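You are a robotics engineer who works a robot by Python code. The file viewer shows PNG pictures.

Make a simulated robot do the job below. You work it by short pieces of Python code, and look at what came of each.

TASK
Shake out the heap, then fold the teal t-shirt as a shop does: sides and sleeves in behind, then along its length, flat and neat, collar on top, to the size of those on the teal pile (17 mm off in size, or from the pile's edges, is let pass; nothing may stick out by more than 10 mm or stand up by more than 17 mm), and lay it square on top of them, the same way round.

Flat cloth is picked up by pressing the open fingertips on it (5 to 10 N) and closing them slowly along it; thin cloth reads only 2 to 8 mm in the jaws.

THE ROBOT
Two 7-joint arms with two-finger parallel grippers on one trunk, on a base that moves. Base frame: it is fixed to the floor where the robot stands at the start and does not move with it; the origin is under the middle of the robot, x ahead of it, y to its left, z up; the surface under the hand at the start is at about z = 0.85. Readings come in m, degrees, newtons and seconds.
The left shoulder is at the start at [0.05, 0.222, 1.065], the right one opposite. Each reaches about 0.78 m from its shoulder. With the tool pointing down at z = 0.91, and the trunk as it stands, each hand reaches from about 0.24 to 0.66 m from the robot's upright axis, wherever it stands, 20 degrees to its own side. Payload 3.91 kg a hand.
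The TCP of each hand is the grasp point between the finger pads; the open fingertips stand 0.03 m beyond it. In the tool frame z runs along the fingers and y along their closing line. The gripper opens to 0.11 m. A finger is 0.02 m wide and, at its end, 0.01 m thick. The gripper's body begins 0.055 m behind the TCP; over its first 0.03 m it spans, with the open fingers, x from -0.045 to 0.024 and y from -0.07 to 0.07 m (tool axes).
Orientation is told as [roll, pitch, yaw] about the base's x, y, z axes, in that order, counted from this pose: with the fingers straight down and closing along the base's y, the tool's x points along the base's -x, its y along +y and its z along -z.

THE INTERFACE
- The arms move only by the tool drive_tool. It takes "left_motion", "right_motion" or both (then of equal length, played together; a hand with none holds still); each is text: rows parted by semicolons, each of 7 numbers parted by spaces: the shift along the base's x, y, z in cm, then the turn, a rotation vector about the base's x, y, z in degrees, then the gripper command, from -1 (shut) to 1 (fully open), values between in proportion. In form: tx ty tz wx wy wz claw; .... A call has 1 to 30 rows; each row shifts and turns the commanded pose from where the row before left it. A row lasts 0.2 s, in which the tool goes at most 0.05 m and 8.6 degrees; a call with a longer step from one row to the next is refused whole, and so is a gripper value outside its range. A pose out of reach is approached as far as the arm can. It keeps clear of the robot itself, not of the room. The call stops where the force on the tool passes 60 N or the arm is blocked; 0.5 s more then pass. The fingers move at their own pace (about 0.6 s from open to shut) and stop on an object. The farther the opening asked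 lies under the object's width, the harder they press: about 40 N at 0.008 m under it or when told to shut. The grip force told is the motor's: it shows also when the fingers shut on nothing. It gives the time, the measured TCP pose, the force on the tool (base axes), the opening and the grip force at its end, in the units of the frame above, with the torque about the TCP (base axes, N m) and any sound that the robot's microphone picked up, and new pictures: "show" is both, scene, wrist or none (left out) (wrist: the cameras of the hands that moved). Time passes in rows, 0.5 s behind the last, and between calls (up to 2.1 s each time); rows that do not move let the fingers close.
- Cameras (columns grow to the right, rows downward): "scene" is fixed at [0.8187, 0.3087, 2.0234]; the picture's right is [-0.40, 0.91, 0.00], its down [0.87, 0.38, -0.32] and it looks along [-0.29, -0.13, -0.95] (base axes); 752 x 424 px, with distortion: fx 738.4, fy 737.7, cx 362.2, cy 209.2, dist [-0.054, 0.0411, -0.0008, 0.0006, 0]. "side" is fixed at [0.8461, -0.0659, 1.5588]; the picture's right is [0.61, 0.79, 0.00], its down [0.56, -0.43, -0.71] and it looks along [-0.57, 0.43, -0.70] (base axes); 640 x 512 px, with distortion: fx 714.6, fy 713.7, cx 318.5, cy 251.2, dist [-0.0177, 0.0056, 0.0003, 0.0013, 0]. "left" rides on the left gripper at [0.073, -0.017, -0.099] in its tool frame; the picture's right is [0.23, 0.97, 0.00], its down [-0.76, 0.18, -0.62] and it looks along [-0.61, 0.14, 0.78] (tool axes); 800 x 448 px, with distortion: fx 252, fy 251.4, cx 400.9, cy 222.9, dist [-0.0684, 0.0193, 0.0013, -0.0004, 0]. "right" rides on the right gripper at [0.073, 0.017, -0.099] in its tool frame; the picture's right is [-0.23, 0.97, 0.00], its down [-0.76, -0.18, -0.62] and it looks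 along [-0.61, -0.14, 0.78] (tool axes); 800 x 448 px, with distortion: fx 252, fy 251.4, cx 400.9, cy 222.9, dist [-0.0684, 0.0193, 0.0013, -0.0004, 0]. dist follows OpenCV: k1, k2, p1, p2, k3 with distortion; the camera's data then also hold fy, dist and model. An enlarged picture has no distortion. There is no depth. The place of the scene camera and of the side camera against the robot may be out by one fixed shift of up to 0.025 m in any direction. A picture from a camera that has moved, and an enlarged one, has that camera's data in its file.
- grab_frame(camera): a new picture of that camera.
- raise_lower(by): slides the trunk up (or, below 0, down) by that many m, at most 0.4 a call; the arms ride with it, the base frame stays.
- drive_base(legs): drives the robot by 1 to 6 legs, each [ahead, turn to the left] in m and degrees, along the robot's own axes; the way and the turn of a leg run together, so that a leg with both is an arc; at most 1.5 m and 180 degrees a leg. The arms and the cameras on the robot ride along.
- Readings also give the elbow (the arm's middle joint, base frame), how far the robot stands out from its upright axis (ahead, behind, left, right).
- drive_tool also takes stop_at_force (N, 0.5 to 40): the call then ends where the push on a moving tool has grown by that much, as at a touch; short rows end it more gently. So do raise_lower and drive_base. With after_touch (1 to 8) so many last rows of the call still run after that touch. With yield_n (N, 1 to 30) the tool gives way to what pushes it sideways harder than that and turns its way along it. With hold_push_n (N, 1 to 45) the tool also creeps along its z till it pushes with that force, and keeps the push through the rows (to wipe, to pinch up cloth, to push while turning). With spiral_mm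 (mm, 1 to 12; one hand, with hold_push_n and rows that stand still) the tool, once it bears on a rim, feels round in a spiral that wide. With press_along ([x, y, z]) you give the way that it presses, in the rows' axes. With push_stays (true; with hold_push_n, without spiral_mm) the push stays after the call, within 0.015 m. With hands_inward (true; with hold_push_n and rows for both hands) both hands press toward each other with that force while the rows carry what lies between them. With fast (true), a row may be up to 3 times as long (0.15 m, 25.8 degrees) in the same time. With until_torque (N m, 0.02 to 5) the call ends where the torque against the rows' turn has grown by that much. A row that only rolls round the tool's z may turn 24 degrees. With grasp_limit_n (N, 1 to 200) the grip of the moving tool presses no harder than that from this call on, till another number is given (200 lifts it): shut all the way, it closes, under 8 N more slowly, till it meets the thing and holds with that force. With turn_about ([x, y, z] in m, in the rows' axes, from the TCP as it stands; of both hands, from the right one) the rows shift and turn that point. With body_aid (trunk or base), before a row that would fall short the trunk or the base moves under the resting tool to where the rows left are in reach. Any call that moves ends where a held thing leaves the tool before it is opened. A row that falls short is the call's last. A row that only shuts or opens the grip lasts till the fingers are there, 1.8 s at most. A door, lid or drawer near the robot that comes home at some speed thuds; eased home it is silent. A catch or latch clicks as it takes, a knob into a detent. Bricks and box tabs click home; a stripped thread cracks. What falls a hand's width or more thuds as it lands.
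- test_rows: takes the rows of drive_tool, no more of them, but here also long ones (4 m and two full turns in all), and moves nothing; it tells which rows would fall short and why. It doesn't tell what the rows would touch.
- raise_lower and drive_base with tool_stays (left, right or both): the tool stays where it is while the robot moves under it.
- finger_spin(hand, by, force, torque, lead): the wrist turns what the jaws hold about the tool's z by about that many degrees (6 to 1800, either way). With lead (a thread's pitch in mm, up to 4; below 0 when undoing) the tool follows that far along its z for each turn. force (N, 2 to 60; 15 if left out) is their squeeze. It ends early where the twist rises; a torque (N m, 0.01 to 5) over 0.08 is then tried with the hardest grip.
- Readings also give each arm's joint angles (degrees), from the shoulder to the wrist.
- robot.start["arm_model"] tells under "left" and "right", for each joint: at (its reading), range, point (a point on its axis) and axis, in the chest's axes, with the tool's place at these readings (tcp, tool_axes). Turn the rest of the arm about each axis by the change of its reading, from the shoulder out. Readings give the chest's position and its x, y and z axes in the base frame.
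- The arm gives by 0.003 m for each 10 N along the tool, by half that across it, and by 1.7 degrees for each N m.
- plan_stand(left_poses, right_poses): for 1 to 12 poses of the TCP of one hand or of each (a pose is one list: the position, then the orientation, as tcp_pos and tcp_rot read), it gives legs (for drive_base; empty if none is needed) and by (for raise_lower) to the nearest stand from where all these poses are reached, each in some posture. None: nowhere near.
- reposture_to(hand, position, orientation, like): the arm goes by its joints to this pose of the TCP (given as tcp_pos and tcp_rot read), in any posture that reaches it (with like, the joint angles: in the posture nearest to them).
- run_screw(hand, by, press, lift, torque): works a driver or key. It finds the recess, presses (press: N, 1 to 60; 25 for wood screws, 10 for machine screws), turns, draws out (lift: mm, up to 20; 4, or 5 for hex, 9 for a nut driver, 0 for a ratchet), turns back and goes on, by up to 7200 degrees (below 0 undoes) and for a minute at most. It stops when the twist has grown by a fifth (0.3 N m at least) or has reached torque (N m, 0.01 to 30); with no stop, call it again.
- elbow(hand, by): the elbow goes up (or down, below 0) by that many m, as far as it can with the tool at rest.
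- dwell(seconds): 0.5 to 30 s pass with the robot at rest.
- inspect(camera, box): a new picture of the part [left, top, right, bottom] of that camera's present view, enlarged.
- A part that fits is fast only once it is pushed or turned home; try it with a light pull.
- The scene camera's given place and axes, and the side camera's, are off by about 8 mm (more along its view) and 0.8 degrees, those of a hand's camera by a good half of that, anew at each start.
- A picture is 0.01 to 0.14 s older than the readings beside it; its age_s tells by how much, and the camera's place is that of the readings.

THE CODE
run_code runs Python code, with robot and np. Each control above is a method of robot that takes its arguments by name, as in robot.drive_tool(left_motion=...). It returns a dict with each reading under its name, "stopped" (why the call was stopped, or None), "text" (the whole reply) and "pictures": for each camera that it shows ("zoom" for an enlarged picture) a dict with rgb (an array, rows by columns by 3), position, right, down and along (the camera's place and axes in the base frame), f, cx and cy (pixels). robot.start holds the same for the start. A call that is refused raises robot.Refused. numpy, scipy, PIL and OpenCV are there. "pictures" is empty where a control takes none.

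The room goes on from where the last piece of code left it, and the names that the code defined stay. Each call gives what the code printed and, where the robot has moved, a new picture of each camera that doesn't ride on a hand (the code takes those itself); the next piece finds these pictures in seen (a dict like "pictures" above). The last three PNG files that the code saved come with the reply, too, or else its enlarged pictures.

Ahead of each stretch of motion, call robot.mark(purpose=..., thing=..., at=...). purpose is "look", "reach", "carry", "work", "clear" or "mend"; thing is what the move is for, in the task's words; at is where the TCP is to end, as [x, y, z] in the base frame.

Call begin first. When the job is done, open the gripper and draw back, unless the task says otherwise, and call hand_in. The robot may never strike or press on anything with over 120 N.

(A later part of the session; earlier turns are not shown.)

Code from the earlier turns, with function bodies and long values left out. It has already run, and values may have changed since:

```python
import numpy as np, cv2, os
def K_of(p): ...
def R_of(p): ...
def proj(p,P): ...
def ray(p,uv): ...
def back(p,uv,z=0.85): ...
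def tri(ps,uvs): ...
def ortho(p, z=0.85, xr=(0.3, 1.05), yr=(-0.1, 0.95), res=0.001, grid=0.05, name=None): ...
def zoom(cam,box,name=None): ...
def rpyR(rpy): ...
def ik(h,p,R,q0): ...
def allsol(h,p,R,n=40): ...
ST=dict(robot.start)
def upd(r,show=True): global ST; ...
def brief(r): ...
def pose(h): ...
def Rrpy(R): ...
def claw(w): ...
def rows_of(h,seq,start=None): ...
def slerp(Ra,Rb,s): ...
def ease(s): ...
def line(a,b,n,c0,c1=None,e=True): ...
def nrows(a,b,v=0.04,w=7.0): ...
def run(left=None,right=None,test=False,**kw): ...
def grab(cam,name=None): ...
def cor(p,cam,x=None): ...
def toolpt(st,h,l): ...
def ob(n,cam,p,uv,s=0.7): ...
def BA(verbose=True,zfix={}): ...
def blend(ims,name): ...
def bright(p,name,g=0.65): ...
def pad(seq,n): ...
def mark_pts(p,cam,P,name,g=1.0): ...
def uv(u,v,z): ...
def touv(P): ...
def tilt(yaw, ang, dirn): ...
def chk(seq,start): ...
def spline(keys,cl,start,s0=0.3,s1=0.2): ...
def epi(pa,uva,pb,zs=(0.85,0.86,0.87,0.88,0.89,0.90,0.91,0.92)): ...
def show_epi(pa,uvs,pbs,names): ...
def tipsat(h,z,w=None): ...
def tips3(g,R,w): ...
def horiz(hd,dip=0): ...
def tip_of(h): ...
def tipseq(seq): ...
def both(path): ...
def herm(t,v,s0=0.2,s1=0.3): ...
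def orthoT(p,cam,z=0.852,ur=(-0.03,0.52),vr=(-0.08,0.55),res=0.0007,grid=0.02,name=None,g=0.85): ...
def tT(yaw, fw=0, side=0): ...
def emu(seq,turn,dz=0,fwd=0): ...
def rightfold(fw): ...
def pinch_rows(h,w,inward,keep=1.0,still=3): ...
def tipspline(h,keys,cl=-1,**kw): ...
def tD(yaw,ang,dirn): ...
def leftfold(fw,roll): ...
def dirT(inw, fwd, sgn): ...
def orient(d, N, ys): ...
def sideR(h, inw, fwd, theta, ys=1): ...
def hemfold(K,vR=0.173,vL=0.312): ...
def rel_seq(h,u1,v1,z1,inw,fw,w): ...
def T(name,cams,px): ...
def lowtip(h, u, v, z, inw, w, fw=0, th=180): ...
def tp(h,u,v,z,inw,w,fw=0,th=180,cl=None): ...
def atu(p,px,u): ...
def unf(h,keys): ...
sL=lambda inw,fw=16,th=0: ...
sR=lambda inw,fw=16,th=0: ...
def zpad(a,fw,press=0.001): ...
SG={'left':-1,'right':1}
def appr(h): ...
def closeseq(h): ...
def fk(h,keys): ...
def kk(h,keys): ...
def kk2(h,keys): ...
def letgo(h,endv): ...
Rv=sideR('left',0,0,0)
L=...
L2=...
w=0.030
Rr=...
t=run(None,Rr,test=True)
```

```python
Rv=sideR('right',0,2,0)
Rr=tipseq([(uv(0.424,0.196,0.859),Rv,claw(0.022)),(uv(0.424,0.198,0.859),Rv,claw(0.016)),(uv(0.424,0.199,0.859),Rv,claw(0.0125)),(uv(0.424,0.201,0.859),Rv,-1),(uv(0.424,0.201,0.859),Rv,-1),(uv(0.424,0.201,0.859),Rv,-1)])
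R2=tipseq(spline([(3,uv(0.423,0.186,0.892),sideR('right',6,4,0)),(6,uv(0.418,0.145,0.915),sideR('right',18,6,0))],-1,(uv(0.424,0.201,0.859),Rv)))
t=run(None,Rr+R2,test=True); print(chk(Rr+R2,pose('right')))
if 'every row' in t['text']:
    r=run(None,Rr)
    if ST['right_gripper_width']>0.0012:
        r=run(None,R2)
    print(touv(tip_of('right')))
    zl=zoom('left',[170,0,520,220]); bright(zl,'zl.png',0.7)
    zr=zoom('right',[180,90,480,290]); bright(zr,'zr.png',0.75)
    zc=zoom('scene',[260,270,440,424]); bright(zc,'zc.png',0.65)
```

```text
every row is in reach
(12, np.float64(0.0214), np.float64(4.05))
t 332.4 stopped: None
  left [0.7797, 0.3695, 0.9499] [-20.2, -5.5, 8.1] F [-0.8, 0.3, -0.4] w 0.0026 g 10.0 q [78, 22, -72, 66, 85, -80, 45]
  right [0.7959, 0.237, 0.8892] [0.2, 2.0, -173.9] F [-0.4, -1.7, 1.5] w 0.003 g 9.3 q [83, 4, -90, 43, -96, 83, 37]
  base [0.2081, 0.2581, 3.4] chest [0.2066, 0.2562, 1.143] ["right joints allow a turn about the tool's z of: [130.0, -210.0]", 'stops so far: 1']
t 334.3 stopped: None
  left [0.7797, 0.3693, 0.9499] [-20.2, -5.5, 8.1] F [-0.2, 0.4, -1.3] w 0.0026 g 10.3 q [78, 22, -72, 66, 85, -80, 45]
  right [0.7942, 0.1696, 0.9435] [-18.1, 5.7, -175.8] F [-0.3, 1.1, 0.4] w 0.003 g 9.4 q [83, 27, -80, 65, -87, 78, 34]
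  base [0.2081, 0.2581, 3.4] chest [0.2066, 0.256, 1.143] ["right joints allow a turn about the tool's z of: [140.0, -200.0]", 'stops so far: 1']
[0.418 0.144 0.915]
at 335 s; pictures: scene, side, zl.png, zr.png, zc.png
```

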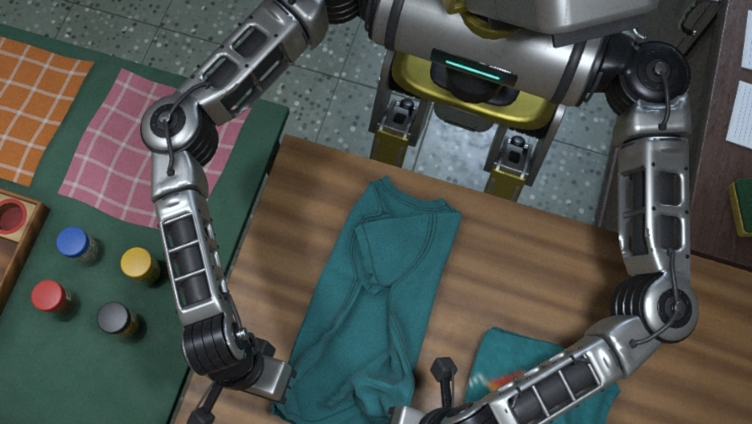

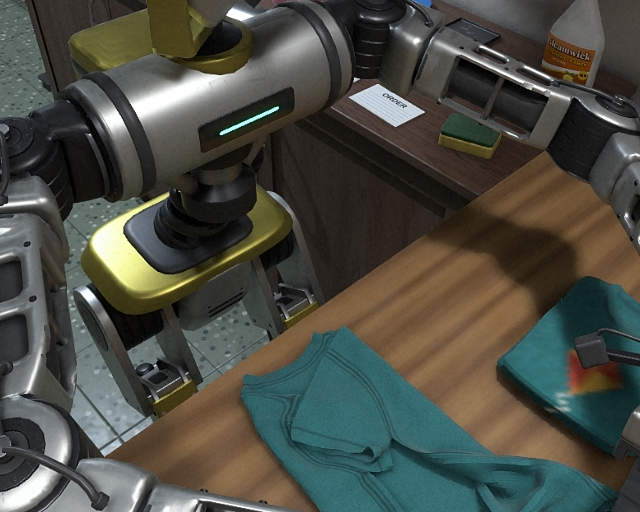

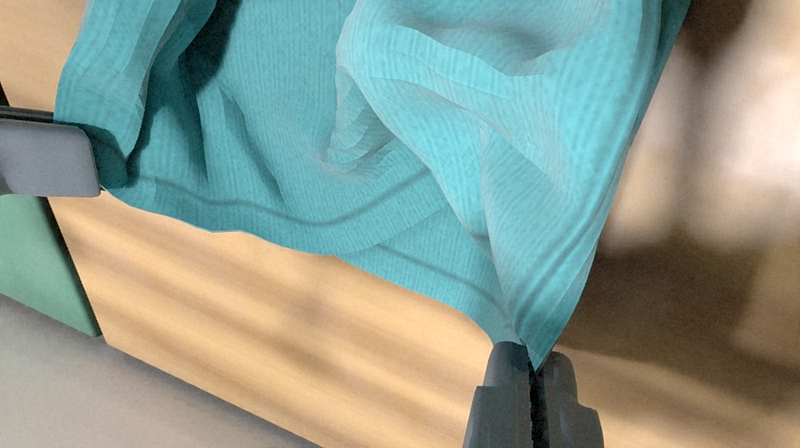

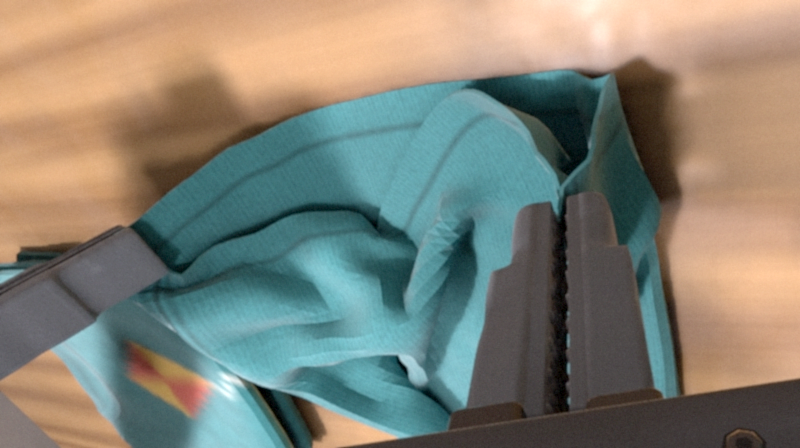

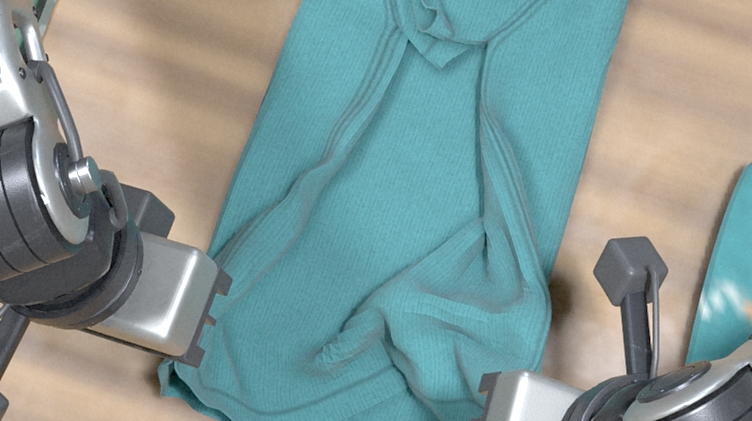

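```python
L=tipspline('left',[(5,uv(0.410,0.370,0.915),sideR('left',30,5,0))],-1)
Rr=tipspline('right',[(5,uv(0.408,0.102,0.912),sideR('right',30,5,0))],-1)
t=run(L,Rr,test=True); print(chk(L,pose('left')),chk(Rr,pose('right')))
if 'every row' in t['text']:
    robot.mark(purpose='mend',thing='teal t-shirt: pull the hem straight',at=[float(x) for x in L[-1][0]])
    r=run(L,Rr)
    zl=zoom('left',[170,0,520,220]); bright(zl,'zl.png',0.7)
    zr=zoom('right',[180,90,480,290]); bright(zr,'zr.png',0.75)
    ps=grab('scene'); o=orthoT(ps,'scene',z=0.86,ur=(-0.02,0.48),vr=(0.05,0.43),res=0.0007,name='o_scene.png',g=0.7)
```

```text
every row is in reach
(5, np.float64(0.0139), np.float64(1.99)) (5, np.float64(0.013), np.float64(2.41))
t 336.2 stopped: None
  left [0.7606, 0.4181, 0.9409] [-30.2, -4.3, 8.6] F [-0.1, 1.9, -0.7] w 0.0026 g 9.8 q [72, 34, -67, 74, 93, -75, 38]
  right [0.7901, 0.1212, 0.9367] [-30.1, 4.3, -176.8] F [0.1, 2.7, 2.0] w 0.0029 g 8.9 q [77, 36, -74, 65, -78, 76, 24]
  base [0.2081, 0.2581, 3.4] chest [0.2067, 0.2563, 1.1431] ["left joints allow a turn about the tool's z of: [210.0, -130.0]", "right joints allow a turn about the tool's z of: [150.0, -190.0]", 'stops so far: 1']
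at 337 s; pictures: scene, side, zl.png, zr.png, o_scene.png
```

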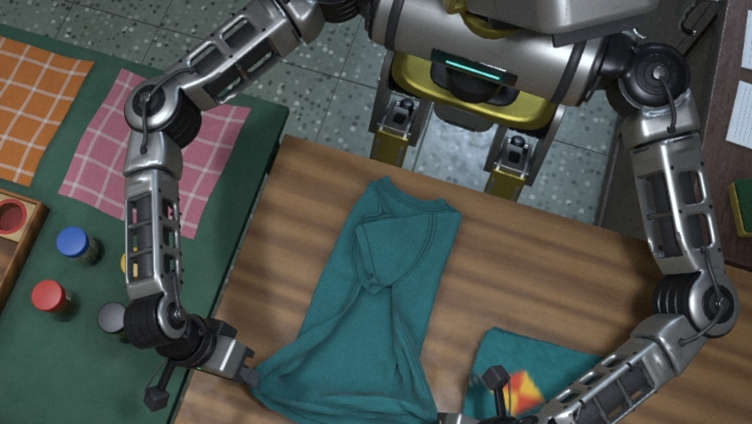

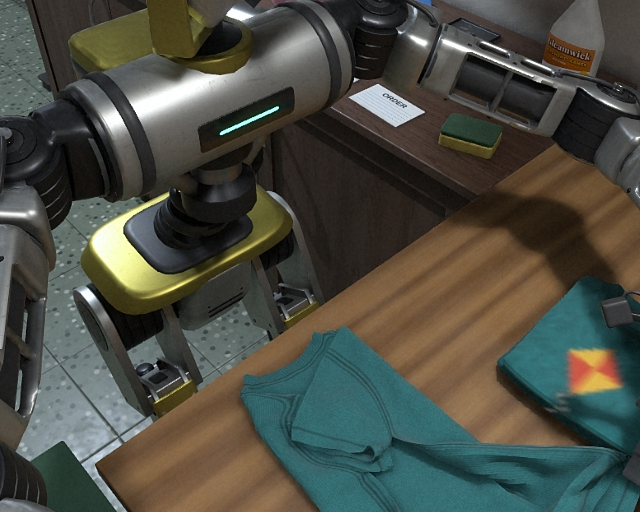

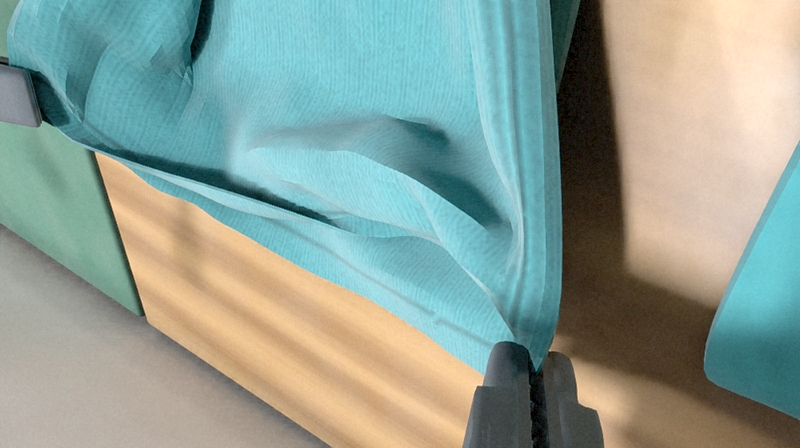

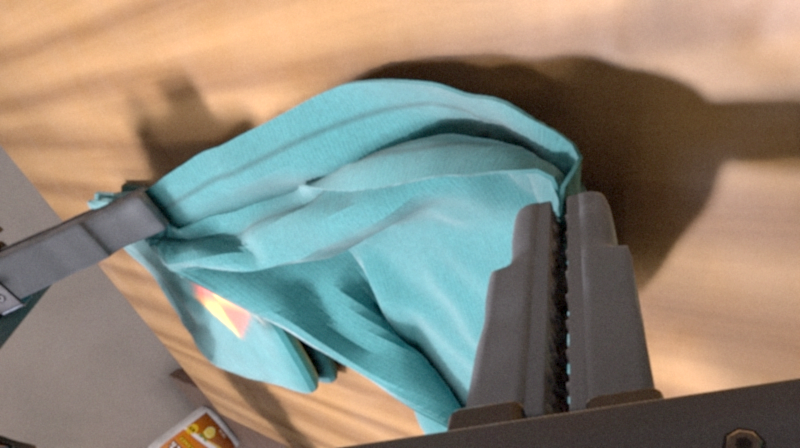

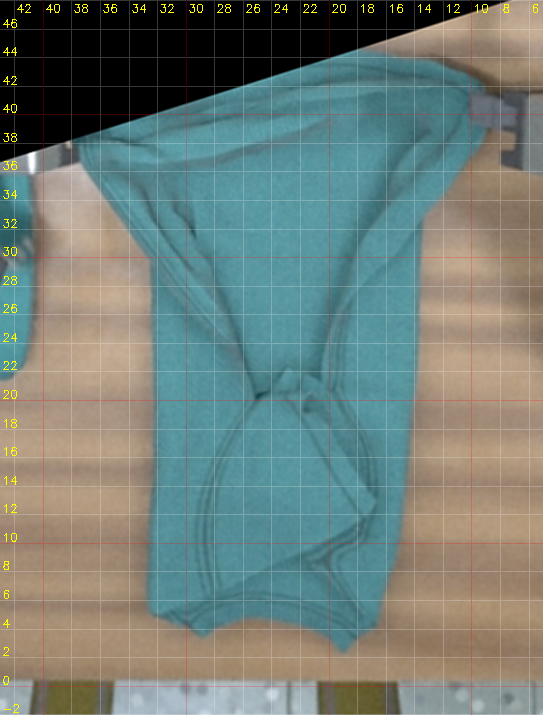

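```python
L=tipspline('left',[(2,uv(0.398,0.371,0.948),sideR('left',32,5,6)),(6,uv(0.345,0.372,1.005),sideR('left',36,4,24))],-1)
Rr=tipspline('right',[(2,uv(0.398,0.098,0.946),sideR('right',32,5,6)),(6,uv(0.345,0.095,1.005),sideR('right',36,4,24))],-1)
t=run(L,Rr,test=True); print(chk(L,pose('left')),chk(Rr,pose('right')))
if 'every row' in t['text']:
    robot.mark(purpose='mend',thing='teal t-shirt: let the hem hang straight',at=[float(x) for x in L[-1][0]])
    r=run(L,Rr)
    pl=grab('left'); bright(pl,'l.png',0.7)
    zr=zoom('right',[180,90,480,290]); bright(zr,'zr.png',0.75)
    zc=zoom('scene',[230,230,490,424]); bright(zc,'zc.png',0.65)
```

```text
every row is in reach
(6, np.float64(0.0242), np.float64(4.54)) (6, np.float64(0.0247), np.float64(4.54))
t 338.8 stopped: None
  left [0.6971, 0.4155, 1.0294] [-32.7, -16.9, -11.9] F [-0.5, 0.2, 0.2] w 0.0026 g 9.9 q [74, 44, -59, 93, 100, -80, 25]
  right [0.7294, 0.1052, 1.0298] [-32.2, 16.9, -156.0] F [-0.4, 0.7, 0.7] w 0.0029 g 9.4 q [80, 48, -66, 84, -71, 82, 10]
  base [0.2081, 0.2581, 3.4] chest [0.2068, 0.2563, 1.1431] ["left joints allow a turn about the tool's z of: [190.0, -150.0]", "right joints allow a turn about the tool's z of: [170.0, -180.0]", 'stops so far: 1']
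at 340 s; pictures: scene, side, l.png, zr.png, zc.png
```

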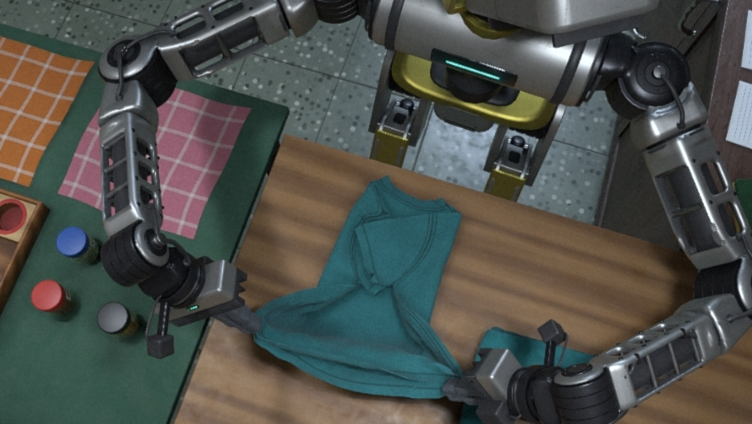

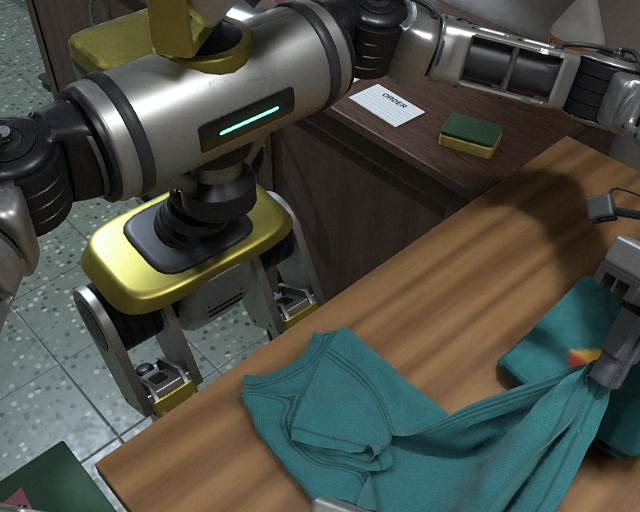

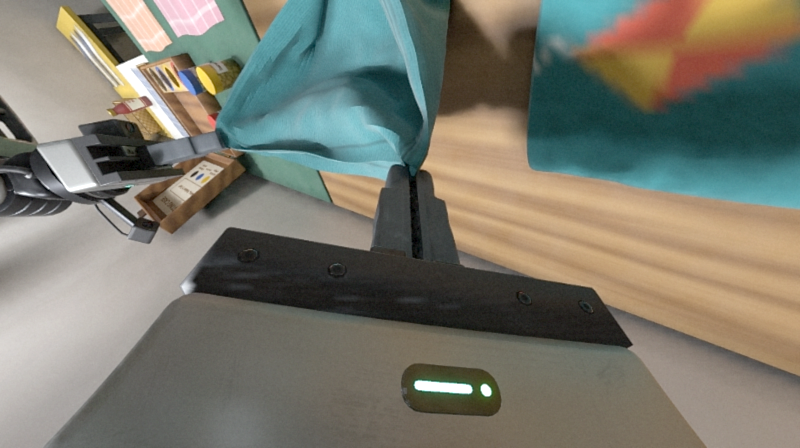

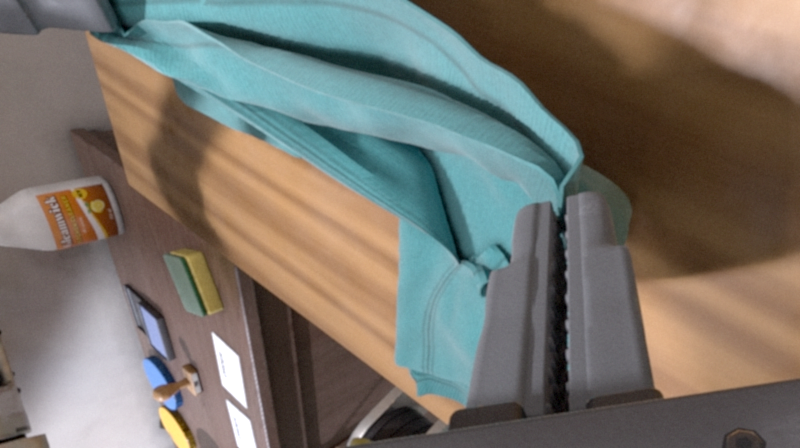

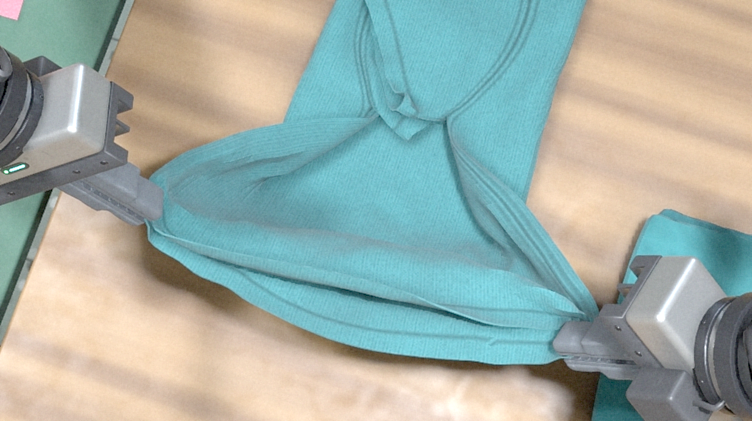

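```python
L=tipspline('left',[(4,uv(0.382,0.335,0.985),sideR('left',27,4,14)),(9,uv(0.428,0.316,0.926),sideR('left',18,4,0))],-1)
Rr=tipspline('right',[(4,uv(0.382,0.126,0.985),sideR('right',27,4,14)),(9,uv(0.428,0.147,0.926),sideR('right',20,4,0))],-1)
t=run(L,Rr,test=True); print(chk(L,pose('left')),chk(Rr,pose('right')))
if 'every row' in t['text']:
    robot.mark(purpose='mend',thing='teal t-shirt: lay the hem out flat',at=[float(x) for x in L[-1][0]])
    r=run(L,Rr)
    zl=zoom('left',[170,0,520,220]); bright(zl,'zl.png',0.7)
    zr=zoom('right',[180,90,480,290]); bright(zr,'zr.png',0.75)
    zc=zoom('scene',[260,270,440,424]); bright(zc,'zc.png',0.65)
```

```text
every row is in reach
(9, np.float64(0.0191), np.float64(3.3)) (9, np.float64(0.0193), np.float64(3.24))
t 341.9 stopped: None
  left [0.785, 0.36, 0.9543] [-17.7, -4.0, 7.1] F [-3.0, 0.3, 0.9] w 0.0026 g 9.9 q [80, 18, -73, 60, 85, -83, 43]
  right [0.8045, 0.1729, 0.9543] [-20.4, 4.0, -175.4] F [0.8, -1.2, 1.9] w 0.0029 g 9.0 q [83, 24, -78, 58, -85, 80, 30]
  base [0.2081, 0.2581, 3.4] chest [0.2065, 0.2562, 1.1433] ["left joints allow a turn about the tool's z of: [210.0, -130.0]", "right joints allow a turn about the tool's z of: [140.0, -200.0]", 'stops so far: 1']
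at 342 s; pictures: scene, side, zl.png, zr.png, zc.png
```

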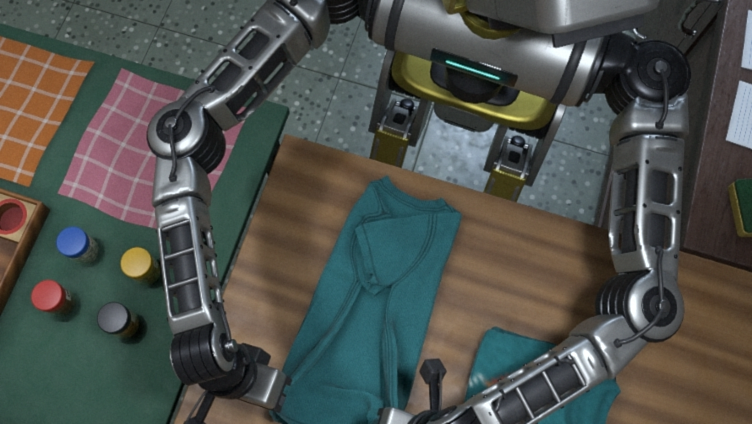

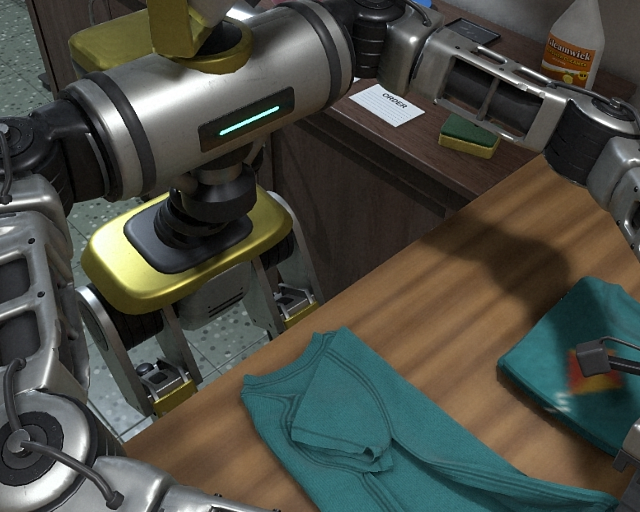

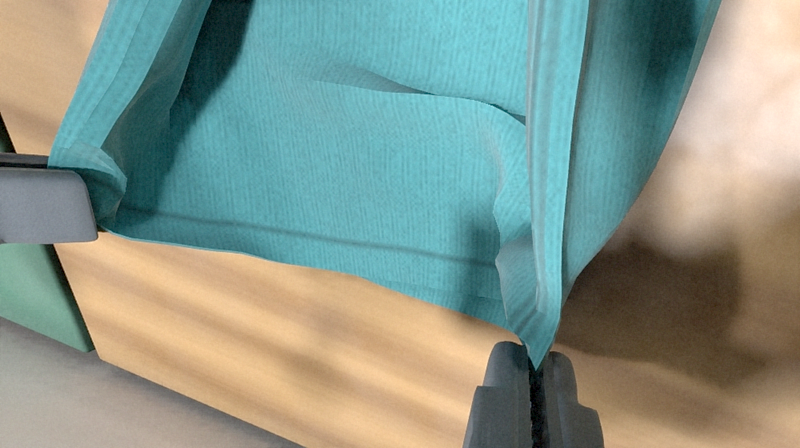

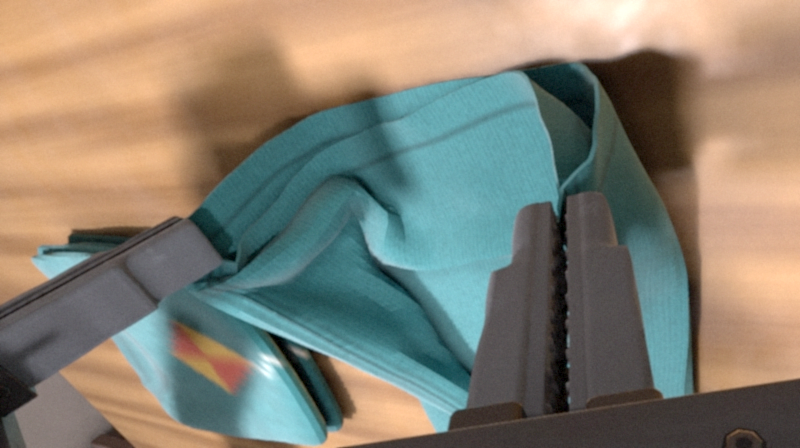

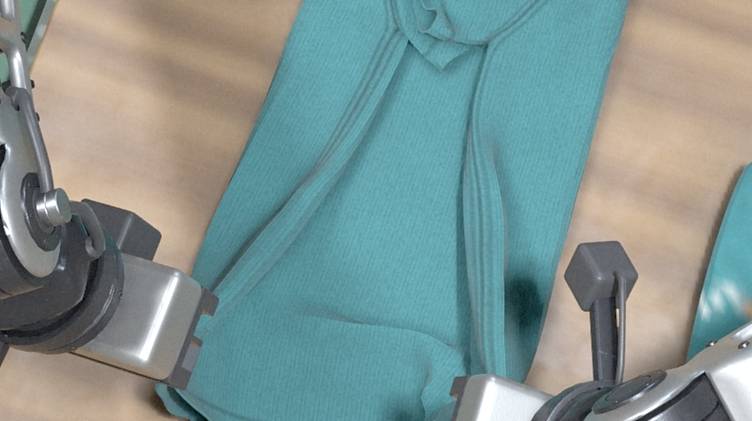

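```python
L=tipspline('left',[(2,uv(0.433,0.292,0.921),sideR('left',12,5,0)),(5,uv(0.437,0.256,0.895),sideR('left',4,6,0)),(8,uv(0.439,0.246,0.864),sideR('left',0,7,0))],-1)
Rr=tipspline('right',[(4,uv(0.430,0.149,0.924),sideR('right',35,4,0)),(8,uv(0.430,0.149,0.924),sideR('right',35,4,0))],-1)
t=run(L,Rr,test=True); print(chk(L,pose('left')),chk(Rr,pose('right')))
if 'every row' in t['text']:
    robot.mark(purpose='work',thing='teal t-shirt: fold the left side in at the hem',at=[float(x) for x in L[-1][0]])
    r=run(L,Rr)
    zl=zoom('left',[220,0,600,230]); bright(zl,'zl.png',0.7)
    zr=zoom('right',[220,70,520,270]); bright(zr,'zr.png',0.75)
    ps=grab('scene'); o=orthoT(ps,'scene',z=0.86,ur=(0.1,0.48),vr=(0.08,0.40),res=0.0006,name='o_scene.png',g=0.7)
```

```text
every row is in reach
(8, np.float64(0.0177), np.float64(2.86)) (8, np.float64(0.0022), np.float64(3.66))
t 344.2 stopped: None
  left [0.8032, 0.2821, 0.8943] [-0.1, -6.9, 6.2] F [-1.3, 1.5, 0.6] w 0.0026 g 10.2 q [81, -10, -82, 29, 73, -82, 42]
  right [0.8086, 0.1675, 0.9483] [-34.7, 3.1, -176.1] F [-1.6, 0.3, 2.2] w 0.0029 g 9.1 q [77, 26, -71, 54, -76, 77, 21]
  base [0.2081, 0.2581, 3.4] chest [0.2066, 0.2564, 1.1433] ["left joints allow a turn about the tool's z of: [210.0, -130.0]", "right joints allow a turn about the tool's z of: [150.0, -190.0]", 'stops so far: 1']
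at 344 s; pictures: scene, side, zl.png, zr.png, o_scene.png
```

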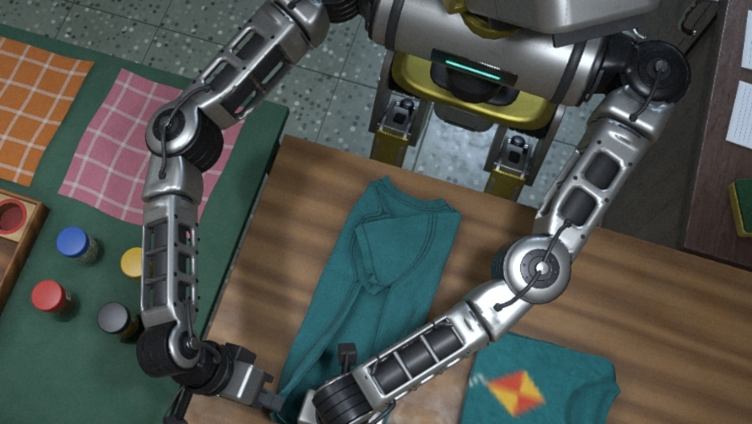

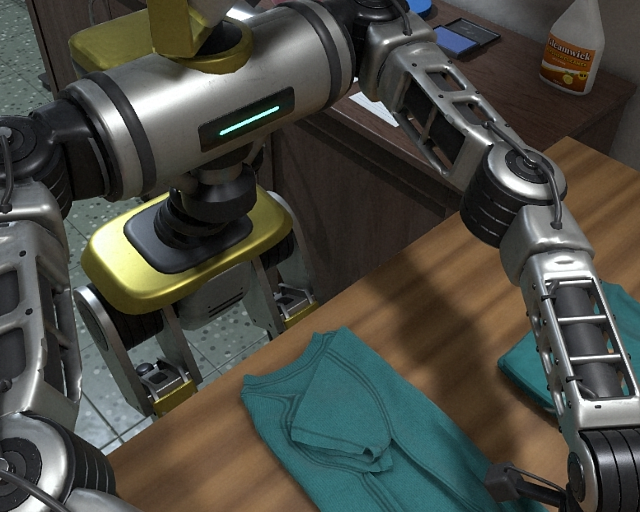

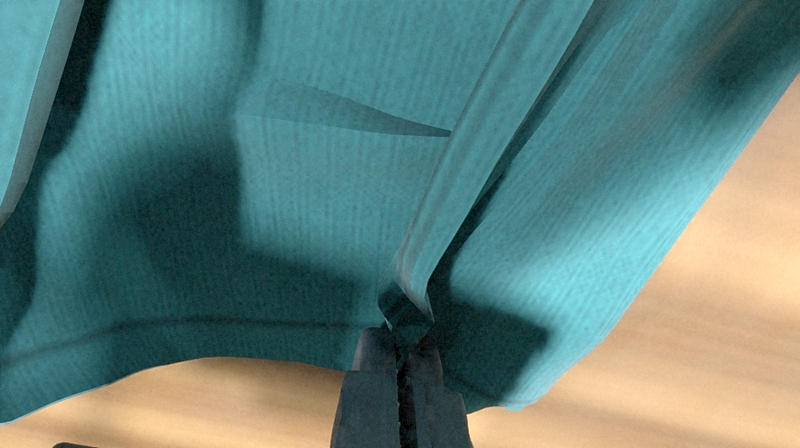

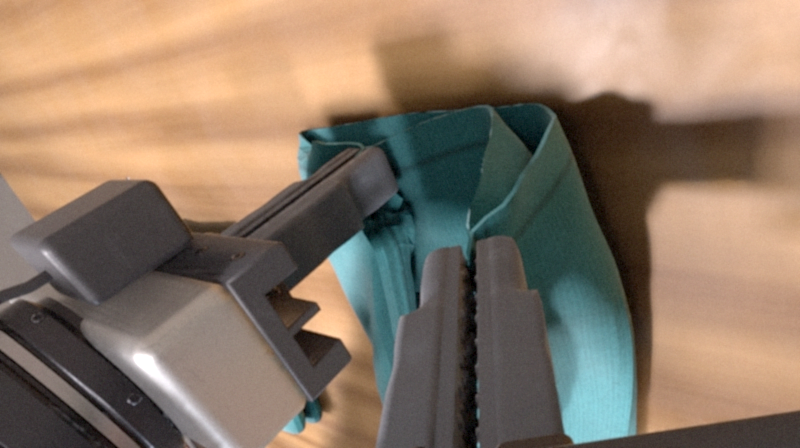

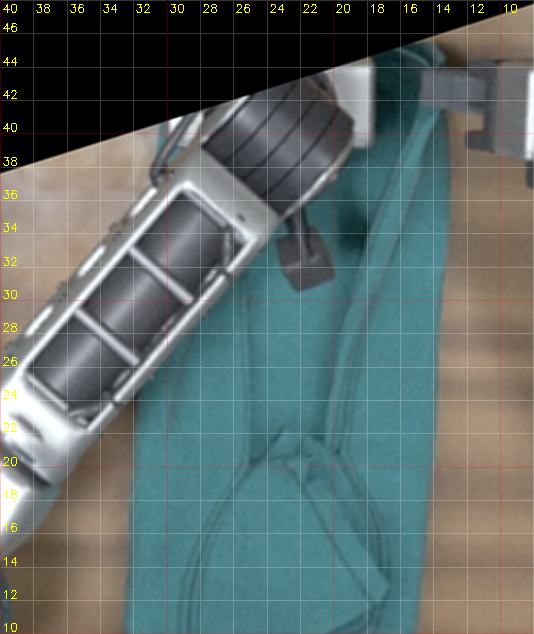

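```python
Zl=cor(zl,'left'); Zr=cor(zr,'right')
for px in [(520,408),(590,350),(680,235),(798,78)]: print('L edge',touv(back(Zl,px,0.860)))
T('L corner',[Zl,Zr],[(520,408),(300,140)])
for px in [(545,105),(575,165),(615,270),(636,380)]: print('R wall',touv(back(Zr,px,0.862)),touv(back(Zr,px,0.875)))
```

```text
L edge [[0.451 0.297 0.86 ]]
L edge [[0.422 0.308 0.86 ]]
L edge [[0.383 0.311 0.86 ]]
L edge [[0.348 0.312 0.86 ]]
L corner [0.451 0.298 0.86 ] [0. 0.]
R wall [[0.458 0.158 0.862]] [[0.461 0.15  0.875]]
R wall [[0.438 0.149 0.862]] [[0.443 0.142 0.875]]
R wall [[0.398 0.138 0.862]] [[0.406 0.132 0.875]]
R wall [[0.346 0.133 0.862]] [[0.358 0.127 0.875]]
at 344 s; pictures: none, as the robot has not moved
```

```python
p,R=pose('left'); t0=tip_of('left')
L=[(p,R,claw(0.015))]+tipspline('left',[(3,t0+np.array([-0.003,0,0.032]),sideR('left',2,7,8)),(7,uv(0.430,0.325,0.928),sideR('left',8,4,40)),(14,uv(0.425,0.345,0.935),sideR('left',8,2,90))],([0,3,8],[claw(0.015),claw(0.017),claw(0.045)]))
Rr=[(*pose('right'),-1)]*5+tipspline('right',[(3,uv(0.434,0.178,0.921),sideR('right',20,5,0)),(7,uv(0.438,0.220,0.895),sideR('right',5,6,0)),(10,uv(0.439,0.230,0.865),sideR('right',0,7,0))],-1)
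t=run(L,Rr,test=True); print(chk(L,pose('left')),chk(Rr,pose('right')))
if 'every row' in t['text'] and chk(L,pose('left'))[2]<8.5:
    robot.mark(purpose='work',thing='teal t-shirt: fold the right side in at the hem',at=[float(x) for x in Rr[-1][0]])
    r=run(L,Rr)
    pl=grab('left'); bright(pl,'l.png',0.7)
    zr=zoom('right',[250,90,550,290]); bright(zr,'zr.png',0.7)
    ps=grab('scene'); o=orthoT(ps,'scene',z=0.86,ur=(0.1,0.48),vr=(0.08,0.40),res=0.0006,name='o_scene.png',g=0.7)
```

```text
every row is in reach
(15, np.float64(0.0286), np.float64(8.03)) (15, np.float64(0.0154), np.float64(4.9))
t 348.0 stopped: None
  left [0.7814, 0.3828, 0.9642] [2.2, -8.2, -84.3] F [-1.8, 1.7, -2.0] w 0.0446 g 0.2 q [86, 16, -79, 57, 86, -89, -47]
  right [0.8046, 0.2663, 0.8954] [-0.3, 7.3, -174.1] F [-0.3, -1.0, 1.8] w 0.0029 g 8.7 q [84, 0, -90, 42, -98, 79, 40]
  base [0.2081, 0.2581, 3.4] chest [0.2066, 0.2561, 1.1433] ["left joints allow a turn about the tool's z of: [120.0, -160.0]", "right joints allow a turn about the tool's z of: [130.0, -210.0]", 'stops so far: 1']
at 348 s; pictures: scene, side, l.png, zr.png, o_scene.png
```

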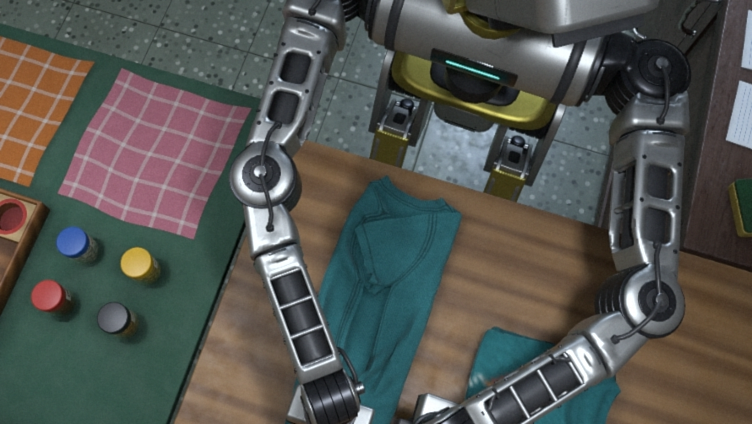

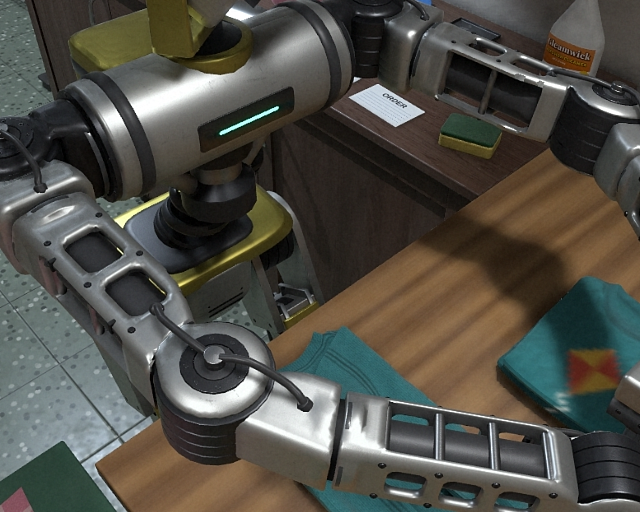

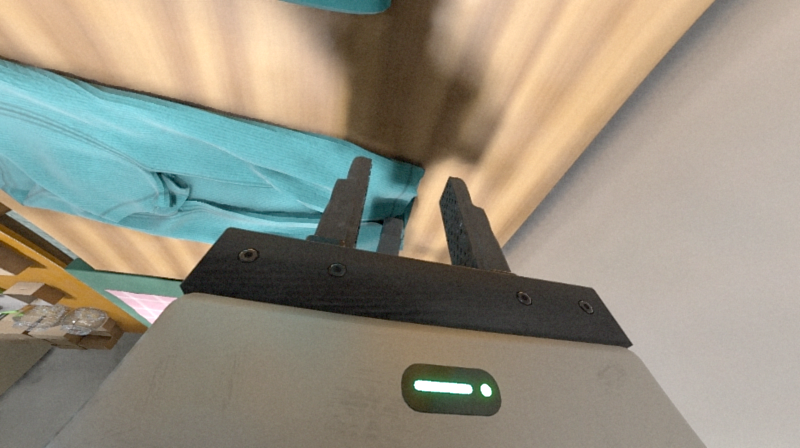

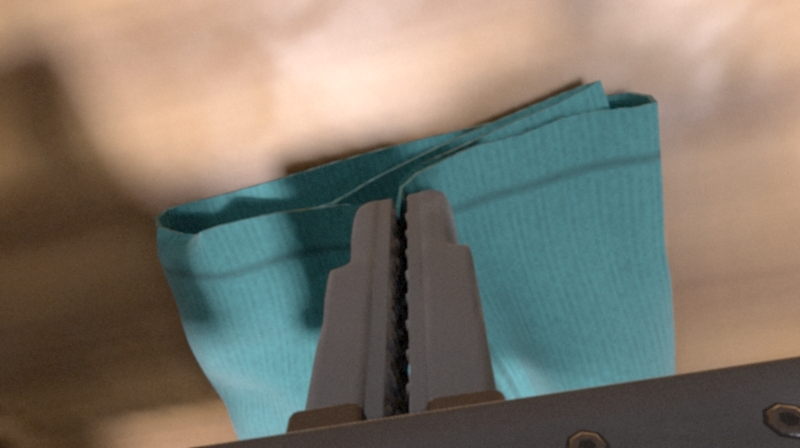

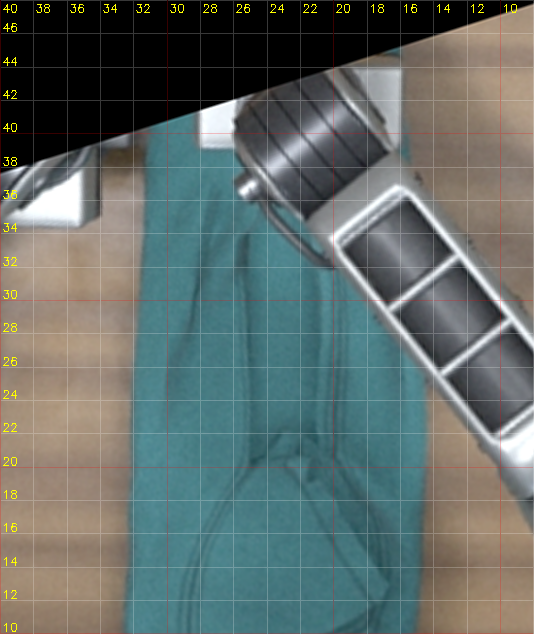

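```python
p,R=pose('right'); t0=tip_of('right')
Rr=[(p,R,claw(0.015))]+tipspline('right',[(3,t0+np.array([-0.003,0,0.032]),sideR('right',2,7,-10)),(7,uv(0.432,0.195,0.925),sideR('right',6,4,-42)),(13,uv(0.428,0.170,0.930),sideR('right',8,2,-90))],([0,3,8],[claw(0.015),claw(0.017),claw(0.045)]))
t=run(None,Rr,test=True); print(chk(Rr,pose('right')))
if 'every row' in t['text'] and chk(Rr,pose('right'))[2]<8.5:
    robot.mark(purpose='reach',thing='teal t-shirt: hem end',at=[float(x) for x in Rr[-1][0]])
    r=run(None,Rr)
    pl=grab('left'); pr=grab('right')
    o=orthoT(pl,'left',z=0.860,ur=(0.24,0.50),vr=(0.11,0.36),res=0.0004,name='o_l.png',g=0.75)
    o=orthoT(pr,'right',z=0.860,ur=(0.24,0.50),vr=(0.11,0.36),res=0.0004,name='o_r.png',g=0.75)
    ps=grab('scene'); o=orthoT(ps,'scene',z=0.86,ur=(-0.02,0.48),vr=(0.05,0.43),res=0.0007,name='o_scene.png',g=0.7)
```

```text
every row is in reach
(14, np.float64(0.0141), np.float64(8.19))
t 351.8 stopped: None
  left [0.7814, 0.383, 0.9641] [2.2, -8.2, -84.0] F [0.2, 2.2, -0.7] w 0.0446 g 0.0 q [86, 16, -79, 57, 86, -89, -47]
  right [0.8034, 0.2016, 0.9592] [-2.1, -8.1, 96.1] F [-2.0, 2.0, -1.6] w 0.0449 g 0.0 q [87, 13, -83, 50, -91, 87, 124]
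  base [0.2081, 0.2581, 3.4] chest [0.2067, 0.2562, 1.1433] ["right joints allow a turn about the tool's z of: [40.0, -290.0]", 'stops so far: 1']
at 352 s; pictures: scene, side, o_l.png, o_r.png, o_scene.png
```

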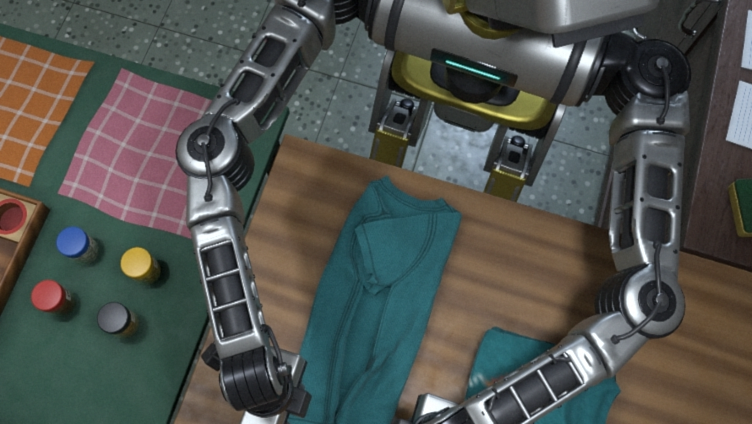

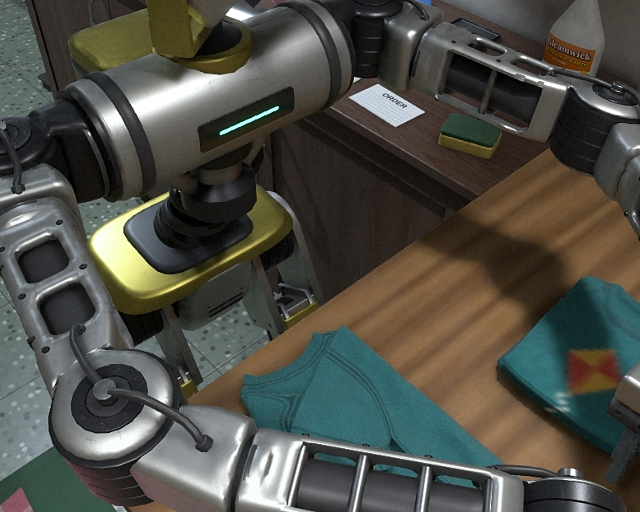

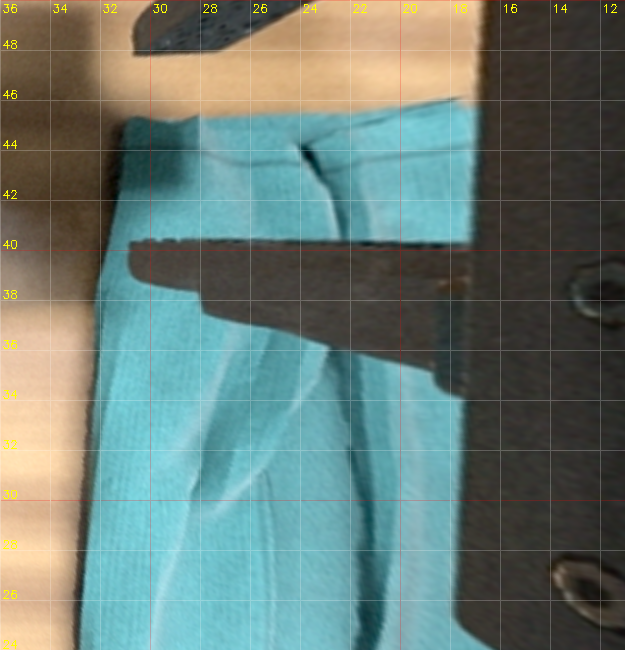

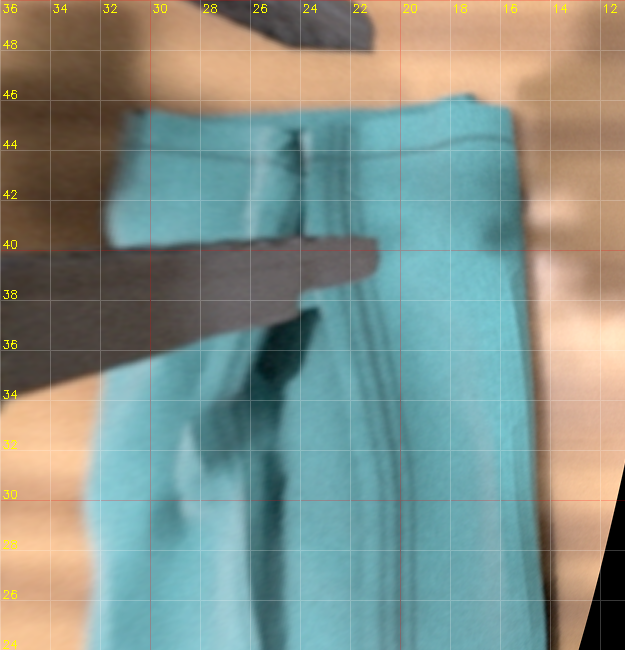

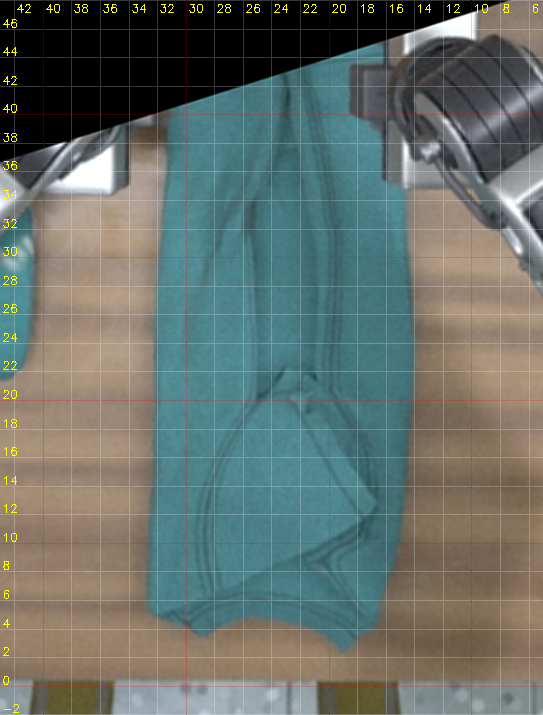

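```python
TH={'left':90,'right':-90}; VE={'left':0.281,'right':0.189}
def endp(h,u_in,z_in,fw,inw,w,v=None):
    R=sideR(h,inw,fw,TH[h]); v=VE[h] if v is None else v
    a=np.radians(fw); c=uv(u_in+np.cos(a)*w/2,v,z_in+np.sin(a)*w/2)
    return c,R
def ep(h,u_in,z_in,fw,inw,w,cl=None,v=None):
    c,R=endp(h,u_in,z_in,fw,inw,w,v); return tipseq([(c,R,claw(w) if cl is None else cl)])[0]
w=0.045; UI={'left':0.421,'right':0.423}
A={h:tipspline(h,[(4,*endp(h,UI[h]-0.002,0.885,6,6,w,VE[h]-SG[h]*0.008)),(6,*endp(h,UI[h],0.861,6,6,w)),(8,*endp(h,UI[h],0.8545,6,6,w))],claw(w)) for h in VE}
S={h:[ep(h,UI[h]-d,zz,fw,6,w) for d,zz,fw in [(0.005,0.8543,4.5),(0.014,0.854,2),(0.024,0.8537,-1),(0.031,0.8535,-3),(0.034,0.8535,-4)]] for h in VE}
C={h:[ep(h,UI[h]-0.034,0.8535,fw,6,ww,cl=(-1 if ww<0.01 else None)) for ww,fw in [(0.036,-4.5),(0.028,-5),(0.020,-6),(0.0125,-7),(0.008,-8),(0.008,-8),(0.008,-8)]] for h in VE}
t=run(A['left']+S['left']+C['left'],A['right']+S['right']+C['right'],test=True)
print(chk(A['left']+S['left']+C['left'],pose('left')),chk(A['right']+S['right']+C['right'],pose('right')))
if 'every row' in t['text']:
    robot.mark(purpose='reach',thing='teal t-shirt: hem end',at=[float(x) for x in A['left'][-1][0]])
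    r=run(A['left']+[A['left'][-1]]*2,A['right']+[A['right'][-1]]*2)
    print(ST.get('left_mean force'),ST.get('right_mean force'))
    for h in VE: print(h,touv(tip_of(h)))
    zl=zoom('left',[280,90,540,260]); bright(zl,'zl.png',0.65)
    zr=zoom('right',[260,90,520,260]); bright(zr,'zr.png',0.65)
```

```text
every row is in reach
(20, np.float64(0.0232), np.float64(3.0)) (20, np.float64(0.0145), np.float64(3.0))
t 353.9 stopped: None
  left [0.8039, 0.3208, 0.8886] [5.9, -6.0, -84.1] F [-0.5, 2.5, 4.0] w 0.0446 g 0.1 q [80, 2, -82, 41, 78, -79, -48]
  right [0.8161, 0.223, 0.8878] [-5.8, -6.1, 95.9] F [1.9, 2.2, 4.4] w 0.0449 g 0.1 q [81, 8, -86, 44, -96, 78, 123]
  base [0.2081, 0.2581, 3.4] chest [0.2061, 0.2564, 1.1434] ["left joints allow a turn about the tool's z of: [120.0, -220.0]", "right joints allow a turn about the tool's z of: [50.0, -290.0]", 'stops so far: 1']
[-0.66, 3.1, 3.93] [1.76, 1.41, 3.78]
left [0.443 0.281 0.859]
right [0.445 0.189 0.858]
at 355 s; pictures: scene, side, zl.png, zr.png
```

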